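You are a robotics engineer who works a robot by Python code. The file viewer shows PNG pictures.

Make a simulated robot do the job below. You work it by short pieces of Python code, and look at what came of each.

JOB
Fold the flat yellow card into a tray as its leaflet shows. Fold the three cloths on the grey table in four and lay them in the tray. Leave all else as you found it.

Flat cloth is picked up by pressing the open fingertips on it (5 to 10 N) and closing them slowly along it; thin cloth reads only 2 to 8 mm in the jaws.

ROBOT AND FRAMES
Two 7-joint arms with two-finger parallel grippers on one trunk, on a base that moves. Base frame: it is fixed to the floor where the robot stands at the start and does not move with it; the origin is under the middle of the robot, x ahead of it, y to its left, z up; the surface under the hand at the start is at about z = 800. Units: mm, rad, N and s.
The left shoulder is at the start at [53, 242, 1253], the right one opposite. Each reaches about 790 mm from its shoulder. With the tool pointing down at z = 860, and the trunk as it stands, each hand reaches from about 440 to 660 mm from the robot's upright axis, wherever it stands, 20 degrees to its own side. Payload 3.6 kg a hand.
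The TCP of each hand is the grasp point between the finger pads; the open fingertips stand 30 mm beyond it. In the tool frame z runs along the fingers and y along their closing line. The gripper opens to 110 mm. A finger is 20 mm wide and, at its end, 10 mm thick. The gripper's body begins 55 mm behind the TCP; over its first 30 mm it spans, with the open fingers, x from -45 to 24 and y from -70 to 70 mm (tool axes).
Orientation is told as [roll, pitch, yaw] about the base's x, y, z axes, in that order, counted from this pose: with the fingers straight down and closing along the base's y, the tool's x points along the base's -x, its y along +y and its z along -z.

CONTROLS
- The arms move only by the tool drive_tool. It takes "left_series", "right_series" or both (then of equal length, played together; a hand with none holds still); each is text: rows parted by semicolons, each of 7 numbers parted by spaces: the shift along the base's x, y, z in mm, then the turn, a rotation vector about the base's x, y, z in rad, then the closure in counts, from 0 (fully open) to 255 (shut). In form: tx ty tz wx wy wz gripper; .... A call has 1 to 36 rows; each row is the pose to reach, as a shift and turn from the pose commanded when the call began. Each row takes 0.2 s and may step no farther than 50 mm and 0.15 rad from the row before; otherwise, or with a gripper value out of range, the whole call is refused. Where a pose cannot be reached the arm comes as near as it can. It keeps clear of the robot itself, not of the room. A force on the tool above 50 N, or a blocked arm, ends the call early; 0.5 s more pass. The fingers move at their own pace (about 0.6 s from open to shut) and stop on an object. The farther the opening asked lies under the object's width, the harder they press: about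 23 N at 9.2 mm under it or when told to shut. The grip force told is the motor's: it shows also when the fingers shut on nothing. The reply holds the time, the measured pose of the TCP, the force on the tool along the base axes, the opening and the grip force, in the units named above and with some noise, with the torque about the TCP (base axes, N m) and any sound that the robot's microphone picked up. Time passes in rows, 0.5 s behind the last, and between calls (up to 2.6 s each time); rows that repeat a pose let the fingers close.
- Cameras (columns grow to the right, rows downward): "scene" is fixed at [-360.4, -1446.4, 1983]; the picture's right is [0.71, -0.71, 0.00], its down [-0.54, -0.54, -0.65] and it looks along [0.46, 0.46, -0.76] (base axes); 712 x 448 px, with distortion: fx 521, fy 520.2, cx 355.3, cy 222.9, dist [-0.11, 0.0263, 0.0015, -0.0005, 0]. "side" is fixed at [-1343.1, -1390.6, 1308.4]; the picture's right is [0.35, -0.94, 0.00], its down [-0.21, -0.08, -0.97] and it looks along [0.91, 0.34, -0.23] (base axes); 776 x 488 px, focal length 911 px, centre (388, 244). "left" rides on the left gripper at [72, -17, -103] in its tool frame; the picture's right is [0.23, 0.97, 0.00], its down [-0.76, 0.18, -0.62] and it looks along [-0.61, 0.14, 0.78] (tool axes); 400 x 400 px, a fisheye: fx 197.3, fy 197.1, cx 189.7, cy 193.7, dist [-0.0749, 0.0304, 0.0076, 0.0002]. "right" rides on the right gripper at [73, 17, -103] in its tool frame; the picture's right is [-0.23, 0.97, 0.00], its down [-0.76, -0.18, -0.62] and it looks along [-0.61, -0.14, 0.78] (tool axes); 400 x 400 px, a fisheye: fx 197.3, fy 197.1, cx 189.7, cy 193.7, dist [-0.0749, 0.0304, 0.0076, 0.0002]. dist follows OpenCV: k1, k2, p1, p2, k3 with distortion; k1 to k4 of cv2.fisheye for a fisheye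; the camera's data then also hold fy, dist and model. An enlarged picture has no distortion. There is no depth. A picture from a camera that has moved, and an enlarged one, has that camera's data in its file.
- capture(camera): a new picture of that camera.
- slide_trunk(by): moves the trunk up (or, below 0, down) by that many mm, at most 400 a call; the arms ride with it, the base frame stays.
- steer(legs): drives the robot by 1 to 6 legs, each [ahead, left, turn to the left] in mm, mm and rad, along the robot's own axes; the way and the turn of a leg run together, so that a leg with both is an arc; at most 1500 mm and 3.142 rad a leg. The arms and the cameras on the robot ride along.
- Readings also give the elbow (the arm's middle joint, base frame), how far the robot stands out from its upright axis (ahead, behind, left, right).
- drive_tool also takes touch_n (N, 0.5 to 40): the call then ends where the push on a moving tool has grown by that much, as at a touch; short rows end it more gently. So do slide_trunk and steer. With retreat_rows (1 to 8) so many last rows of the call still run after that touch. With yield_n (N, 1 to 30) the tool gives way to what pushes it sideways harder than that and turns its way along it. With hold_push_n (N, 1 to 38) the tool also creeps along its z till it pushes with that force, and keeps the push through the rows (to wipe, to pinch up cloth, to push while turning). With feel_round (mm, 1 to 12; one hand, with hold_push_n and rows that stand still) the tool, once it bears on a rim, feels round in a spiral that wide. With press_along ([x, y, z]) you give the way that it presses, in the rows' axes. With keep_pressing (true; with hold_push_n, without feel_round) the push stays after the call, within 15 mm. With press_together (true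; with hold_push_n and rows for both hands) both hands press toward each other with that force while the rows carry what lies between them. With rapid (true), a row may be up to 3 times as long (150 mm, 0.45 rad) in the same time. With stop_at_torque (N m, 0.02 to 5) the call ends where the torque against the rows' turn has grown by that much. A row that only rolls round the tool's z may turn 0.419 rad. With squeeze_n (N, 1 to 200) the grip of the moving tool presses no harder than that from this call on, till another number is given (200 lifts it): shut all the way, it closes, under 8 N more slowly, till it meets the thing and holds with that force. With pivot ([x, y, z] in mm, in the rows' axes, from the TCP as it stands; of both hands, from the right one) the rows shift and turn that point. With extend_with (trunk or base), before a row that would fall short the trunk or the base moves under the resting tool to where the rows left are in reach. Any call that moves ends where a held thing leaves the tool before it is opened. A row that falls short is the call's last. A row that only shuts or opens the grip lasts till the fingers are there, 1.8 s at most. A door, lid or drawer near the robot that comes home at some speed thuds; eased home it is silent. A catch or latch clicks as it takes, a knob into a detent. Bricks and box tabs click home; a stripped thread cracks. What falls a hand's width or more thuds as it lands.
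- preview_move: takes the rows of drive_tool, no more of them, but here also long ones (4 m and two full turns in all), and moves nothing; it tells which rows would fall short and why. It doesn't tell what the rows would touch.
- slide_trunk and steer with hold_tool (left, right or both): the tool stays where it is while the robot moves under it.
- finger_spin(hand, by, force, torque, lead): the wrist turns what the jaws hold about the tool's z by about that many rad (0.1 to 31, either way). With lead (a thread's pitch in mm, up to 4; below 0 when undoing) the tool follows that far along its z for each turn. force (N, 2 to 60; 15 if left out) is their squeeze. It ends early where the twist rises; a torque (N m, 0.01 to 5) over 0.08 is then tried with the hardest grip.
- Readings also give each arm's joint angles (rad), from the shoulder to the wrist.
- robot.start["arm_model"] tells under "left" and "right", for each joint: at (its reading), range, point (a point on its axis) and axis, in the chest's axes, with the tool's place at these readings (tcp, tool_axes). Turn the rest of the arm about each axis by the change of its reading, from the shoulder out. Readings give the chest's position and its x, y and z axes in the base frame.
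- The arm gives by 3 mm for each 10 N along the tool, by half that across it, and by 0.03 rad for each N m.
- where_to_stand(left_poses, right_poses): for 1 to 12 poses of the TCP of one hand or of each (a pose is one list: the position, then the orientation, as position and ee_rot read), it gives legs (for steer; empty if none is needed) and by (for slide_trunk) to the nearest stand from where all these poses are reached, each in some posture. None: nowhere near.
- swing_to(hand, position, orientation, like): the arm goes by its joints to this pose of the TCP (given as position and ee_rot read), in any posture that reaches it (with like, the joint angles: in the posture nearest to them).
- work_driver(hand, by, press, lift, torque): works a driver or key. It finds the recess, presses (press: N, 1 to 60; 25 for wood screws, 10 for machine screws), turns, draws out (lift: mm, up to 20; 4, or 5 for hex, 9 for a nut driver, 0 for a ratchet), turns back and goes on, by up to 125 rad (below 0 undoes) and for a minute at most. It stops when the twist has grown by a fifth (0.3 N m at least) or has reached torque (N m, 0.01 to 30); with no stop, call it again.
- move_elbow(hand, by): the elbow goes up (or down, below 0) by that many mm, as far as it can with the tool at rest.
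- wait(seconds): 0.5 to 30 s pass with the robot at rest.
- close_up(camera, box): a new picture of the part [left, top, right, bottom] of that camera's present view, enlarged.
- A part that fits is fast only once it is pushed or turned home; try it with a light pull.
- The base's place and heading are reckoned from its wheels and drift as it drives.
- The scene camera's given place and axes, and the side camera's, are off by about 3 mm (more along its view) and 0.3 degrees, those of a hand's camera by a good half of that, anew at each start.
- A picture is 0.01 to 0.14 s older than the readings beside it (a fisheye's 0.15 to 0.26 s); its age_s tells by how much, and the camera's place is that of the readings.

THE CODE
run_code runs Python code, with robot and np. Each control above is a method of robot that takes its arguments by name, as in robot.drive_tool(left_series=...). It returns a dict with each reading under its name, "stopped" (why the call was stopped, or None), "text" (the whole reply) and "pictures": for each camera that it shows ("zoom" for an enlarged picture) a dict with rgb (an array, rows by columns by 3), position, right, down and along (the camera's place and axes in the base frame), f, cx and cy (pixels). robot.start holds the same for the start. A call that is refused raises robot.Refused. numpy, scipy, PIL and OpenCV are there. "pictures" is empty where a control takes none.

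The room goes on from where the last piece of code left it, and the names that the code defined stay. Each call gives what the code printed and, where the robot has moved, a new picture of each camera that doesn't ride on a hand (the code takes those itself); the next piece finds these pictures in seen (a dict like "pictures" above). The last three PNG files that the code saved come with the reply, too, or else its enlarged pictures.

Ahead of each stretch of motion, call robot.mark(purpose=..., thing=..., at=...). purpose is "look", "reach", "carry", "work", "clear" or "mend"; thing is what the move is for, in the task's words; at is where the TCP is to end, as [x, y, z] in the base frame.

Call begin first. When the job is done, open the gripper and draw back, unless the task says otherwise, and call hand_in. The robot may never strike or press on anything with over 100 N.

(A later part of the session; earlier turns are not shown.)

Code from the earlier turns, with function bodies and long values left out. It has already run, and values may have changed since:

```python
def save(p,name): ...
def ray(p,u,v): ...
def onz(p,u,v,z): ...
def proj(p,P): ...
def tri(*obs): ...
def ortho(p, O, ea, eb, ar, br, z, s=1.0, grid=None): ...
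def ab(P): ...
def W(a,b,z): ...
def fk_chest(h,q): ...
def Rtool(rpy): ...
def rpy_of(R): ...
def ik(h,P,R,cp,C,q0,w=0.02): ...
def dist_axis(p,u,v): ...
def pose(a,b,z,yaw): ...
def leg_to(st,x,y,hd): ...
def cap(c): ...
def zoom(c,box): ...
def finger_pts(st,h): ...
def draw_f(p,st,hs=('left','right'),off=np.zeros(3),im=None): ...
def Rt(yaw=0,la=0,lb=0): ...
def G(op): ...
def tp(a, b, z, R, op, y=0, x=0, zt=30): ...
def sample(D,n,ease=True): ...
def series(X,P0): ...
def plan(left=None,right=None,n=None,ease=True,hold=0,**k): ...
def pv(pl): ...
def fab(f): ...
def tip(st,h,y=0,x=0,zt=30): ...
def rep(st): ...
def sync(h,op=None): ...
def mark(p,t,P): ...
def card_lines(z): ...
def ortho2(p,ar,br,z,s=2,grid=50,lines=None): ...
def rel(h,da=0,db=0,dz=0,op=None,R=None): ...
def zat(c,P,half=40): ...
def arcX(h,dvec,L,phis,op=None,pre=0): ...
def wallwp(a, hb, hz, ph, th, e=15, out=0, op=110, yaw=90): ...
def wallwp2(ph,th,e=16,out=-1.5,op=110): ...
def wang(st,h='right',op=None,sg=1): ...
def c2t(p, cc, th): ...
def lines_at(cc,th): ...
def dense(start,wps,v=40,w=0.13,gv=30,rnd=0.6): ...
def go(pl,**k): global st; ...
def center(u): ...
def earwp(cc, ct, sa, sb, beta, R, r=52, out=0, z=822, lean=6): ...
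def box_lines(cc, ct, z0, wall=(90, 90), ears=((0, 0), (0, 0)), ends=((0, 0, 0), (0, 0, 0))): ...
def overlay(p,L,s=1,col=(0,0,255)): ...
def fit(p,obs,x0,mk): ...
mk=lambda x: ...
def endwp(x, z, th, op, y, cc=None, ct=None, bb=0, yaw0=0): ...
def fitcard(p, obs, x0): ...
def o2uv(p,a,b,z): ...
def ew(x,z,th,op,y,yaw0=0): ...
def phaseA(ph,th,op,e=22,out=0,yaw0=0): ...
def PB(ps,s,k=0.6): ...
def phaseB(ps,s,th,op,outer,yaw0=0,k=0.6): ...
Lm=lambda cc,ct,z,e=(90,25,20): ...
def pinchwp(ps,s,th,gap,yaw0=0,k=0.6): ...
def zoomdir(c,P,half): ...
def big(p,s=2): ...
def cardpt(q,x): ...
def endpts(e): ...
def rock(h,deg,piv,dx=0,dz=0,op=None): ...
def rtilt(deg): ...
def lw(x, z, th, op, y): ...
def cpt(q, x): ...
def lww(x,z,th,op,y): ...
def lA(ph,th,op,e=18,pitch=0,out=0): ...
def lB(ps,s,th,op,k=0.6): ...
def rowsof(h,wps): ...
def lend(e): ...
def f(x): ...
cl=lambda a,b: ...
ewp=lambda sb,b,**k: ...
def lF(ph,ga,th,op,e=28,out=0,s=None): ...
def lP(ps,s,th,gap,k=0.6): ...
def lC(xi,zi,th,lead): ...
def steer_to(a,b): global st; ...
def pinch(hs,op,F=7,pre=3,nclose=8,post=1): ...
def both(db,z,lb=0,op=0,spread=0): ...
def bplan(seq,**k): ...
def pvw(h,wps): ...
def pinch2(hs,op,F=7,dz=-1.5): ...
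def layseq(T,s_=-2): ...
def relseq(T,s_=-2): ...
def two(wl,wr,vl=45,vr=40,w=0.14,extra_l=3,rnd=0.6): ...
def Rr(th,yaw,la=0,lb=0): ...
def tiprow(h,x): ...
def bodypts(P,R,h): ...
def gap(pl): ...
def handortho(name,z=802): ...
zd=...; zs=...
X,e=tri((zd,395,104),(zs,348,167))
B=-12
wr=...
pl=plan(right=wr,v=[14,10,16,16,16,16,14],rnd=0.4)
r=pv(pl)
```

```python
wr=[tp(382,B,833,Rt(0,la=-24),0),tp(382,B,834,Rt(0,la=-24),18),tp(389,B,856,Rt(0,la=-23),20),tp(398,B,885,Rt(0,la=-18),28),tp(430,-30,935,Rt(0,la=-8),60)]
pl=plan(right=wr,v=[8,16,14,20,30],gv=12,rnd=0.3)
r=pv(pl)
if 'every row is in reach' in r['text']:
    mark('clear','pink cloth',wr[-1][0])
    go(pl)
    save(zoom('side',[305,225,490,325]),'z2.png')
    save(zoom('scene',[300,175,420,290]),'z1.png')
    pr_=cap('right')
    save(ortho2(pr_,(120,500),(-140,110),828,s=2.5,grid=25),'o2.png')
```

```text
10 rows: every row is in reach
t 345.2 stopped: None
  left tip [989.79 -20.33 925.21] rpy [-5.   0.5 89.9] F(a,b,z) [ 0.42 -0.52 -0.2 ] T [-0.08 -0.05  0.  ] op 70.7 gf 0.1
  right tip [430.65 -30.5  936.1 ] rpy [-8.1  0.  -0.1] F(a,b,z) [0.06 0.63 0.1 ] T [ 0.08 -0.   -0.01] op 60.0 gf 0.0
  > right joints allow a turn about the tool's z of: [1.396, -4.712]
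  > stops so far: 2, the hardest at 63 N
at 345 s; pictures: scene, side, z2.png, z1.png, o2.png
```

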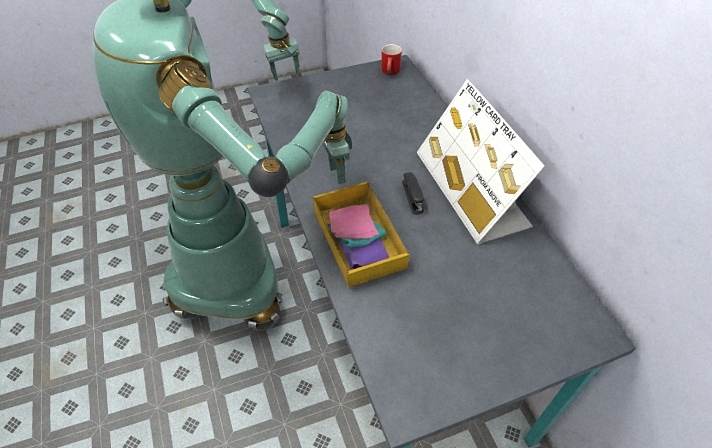

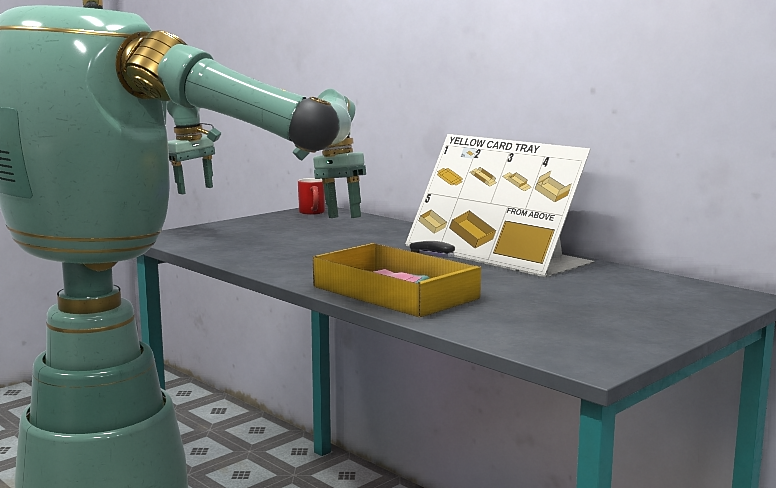

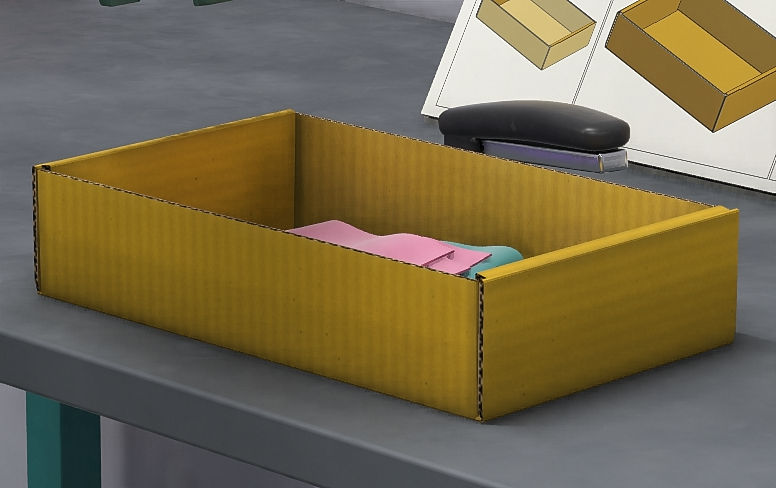

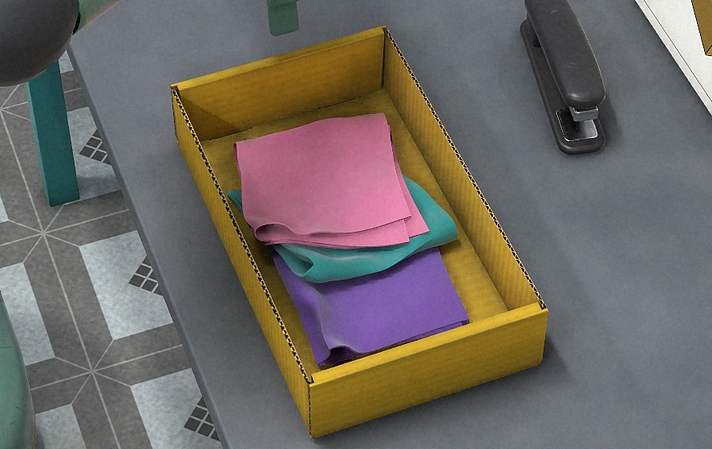

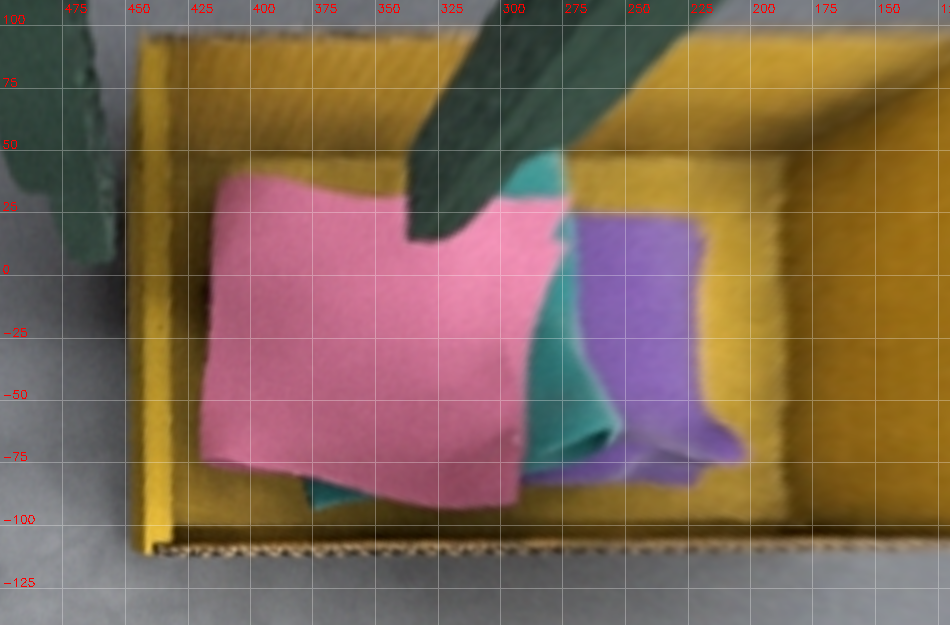

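```python
wr=[tp(530,-80,965,Rt(0),110)]
pl=plan(left=[rel('left',0,0,0,110)],right=wr,v=30,gv=20)
r=pv(pl)
if 'every row is in reach' in r['text']:
    mark('clear','tray',wr[-1][0])
    go(pl)
s0=robot.start['pictures']; s1=cap('scene'); d1=cap('side')
save(np.hstack([big({'rgb':s0['scene']['rgb'][20:300,280:600]},2.5),big({'rgb':s1['rgb'][20:300,280:600]},2.5)]),'cmp.png')
save(zoom('scene',[305,175,420,292]),'z1.png')
save(zoom('scene',[415,75,550,245]),'z2.png')
```

```text
6 rows: every row is in reach
t 346.9 stopped: None
  left tip [989.7  -20.22 925.31] rpy [-4.9  0.4 89.9] F(a,b,z) [ 0.29 -0.57 -0.4 ] T [-0.09 -0.04 -0.01] op 109.8 gf 0.1
  right tip [530.28 -80.56 965.6 ] rpy [ 0.2 -0.1 -0.2] F(a,b,z) [0.21 0.46 0.3 ] T [ 0.06 -0.02  0.  ] op 109.8 gf 0.1
  > left joints allow a turn about the tool's z of: [2.443, -4.189]
  > right joints allow a turn about the tool's z of: [1.222, -5.236]
  > stops so far: 2, the hardest at 63 N
at 347 s; pictures: scene, side, cmp.png, z1.png, z2.png
```

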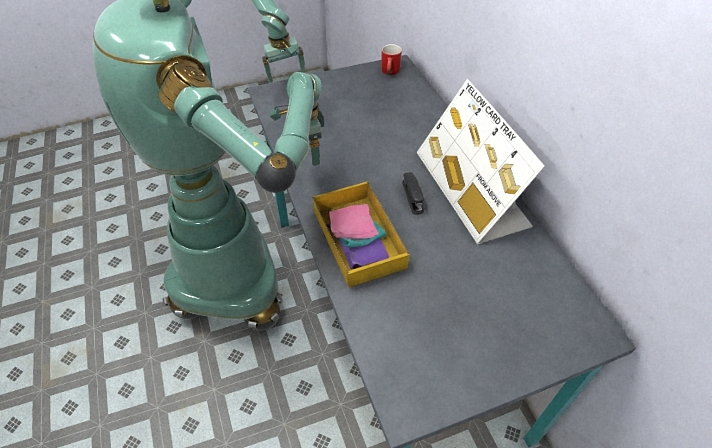

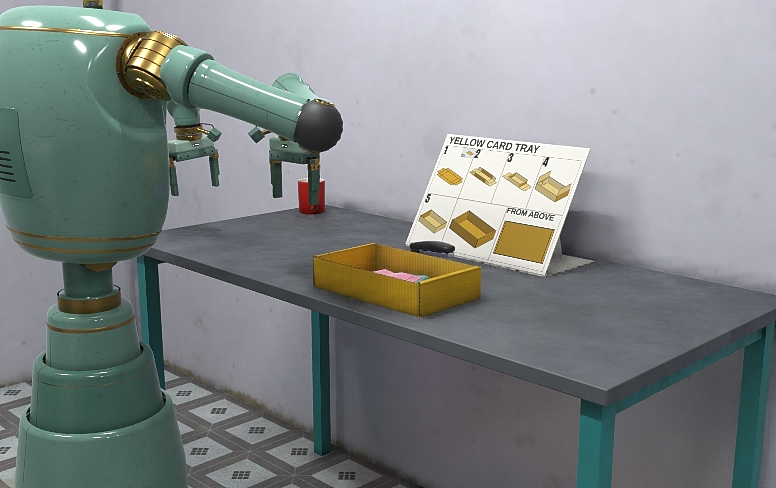

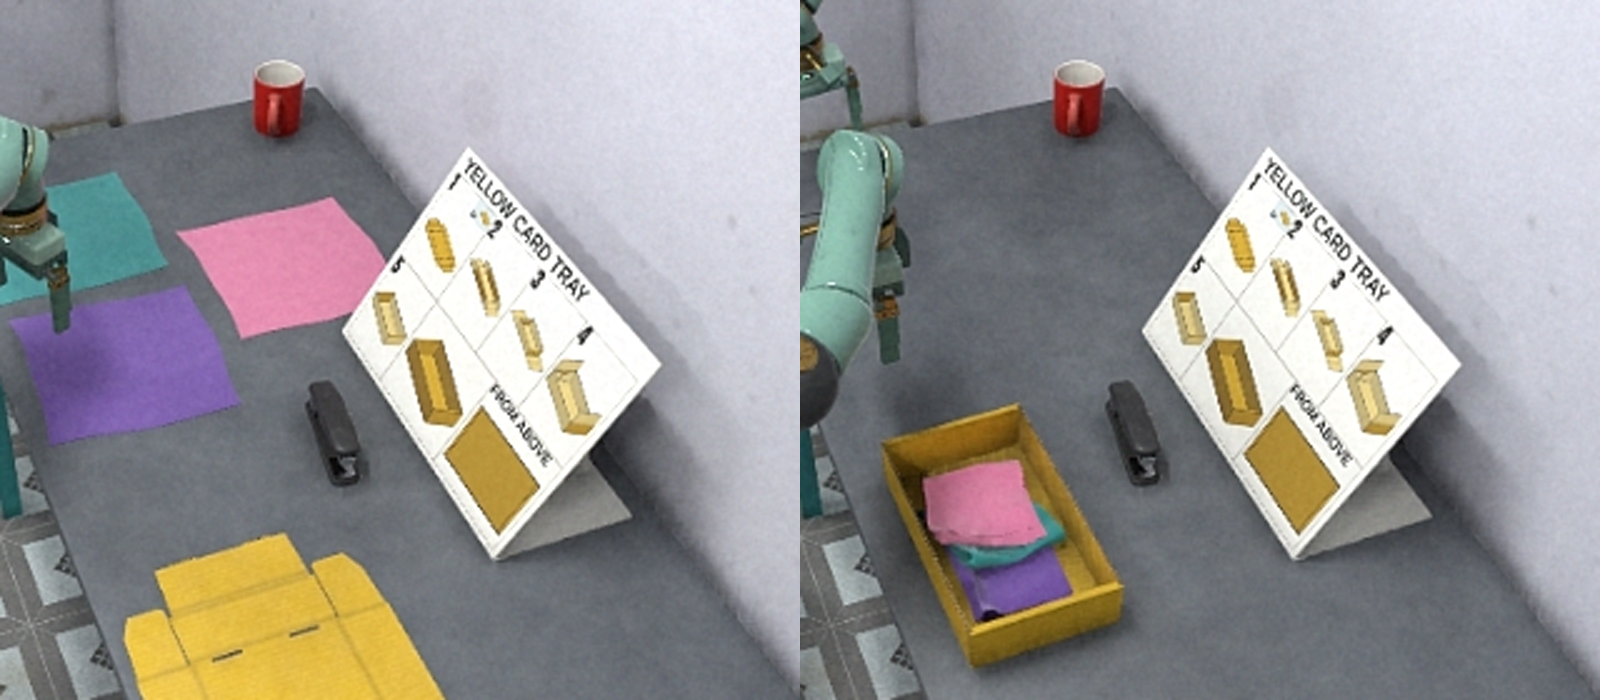

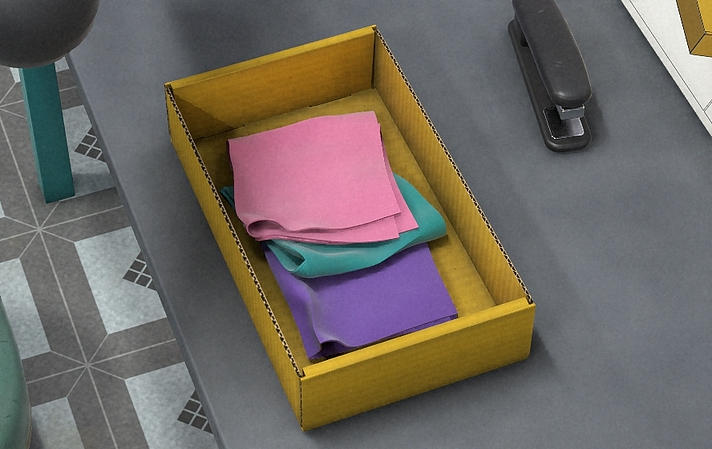

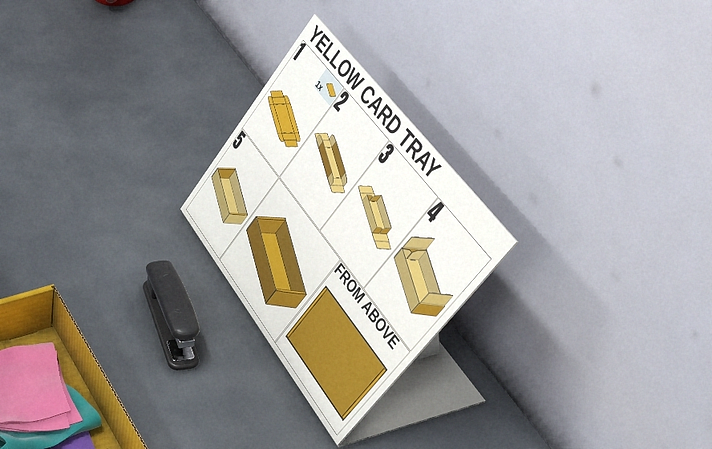

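Request:
hand_in()

```text
Handed in.
```

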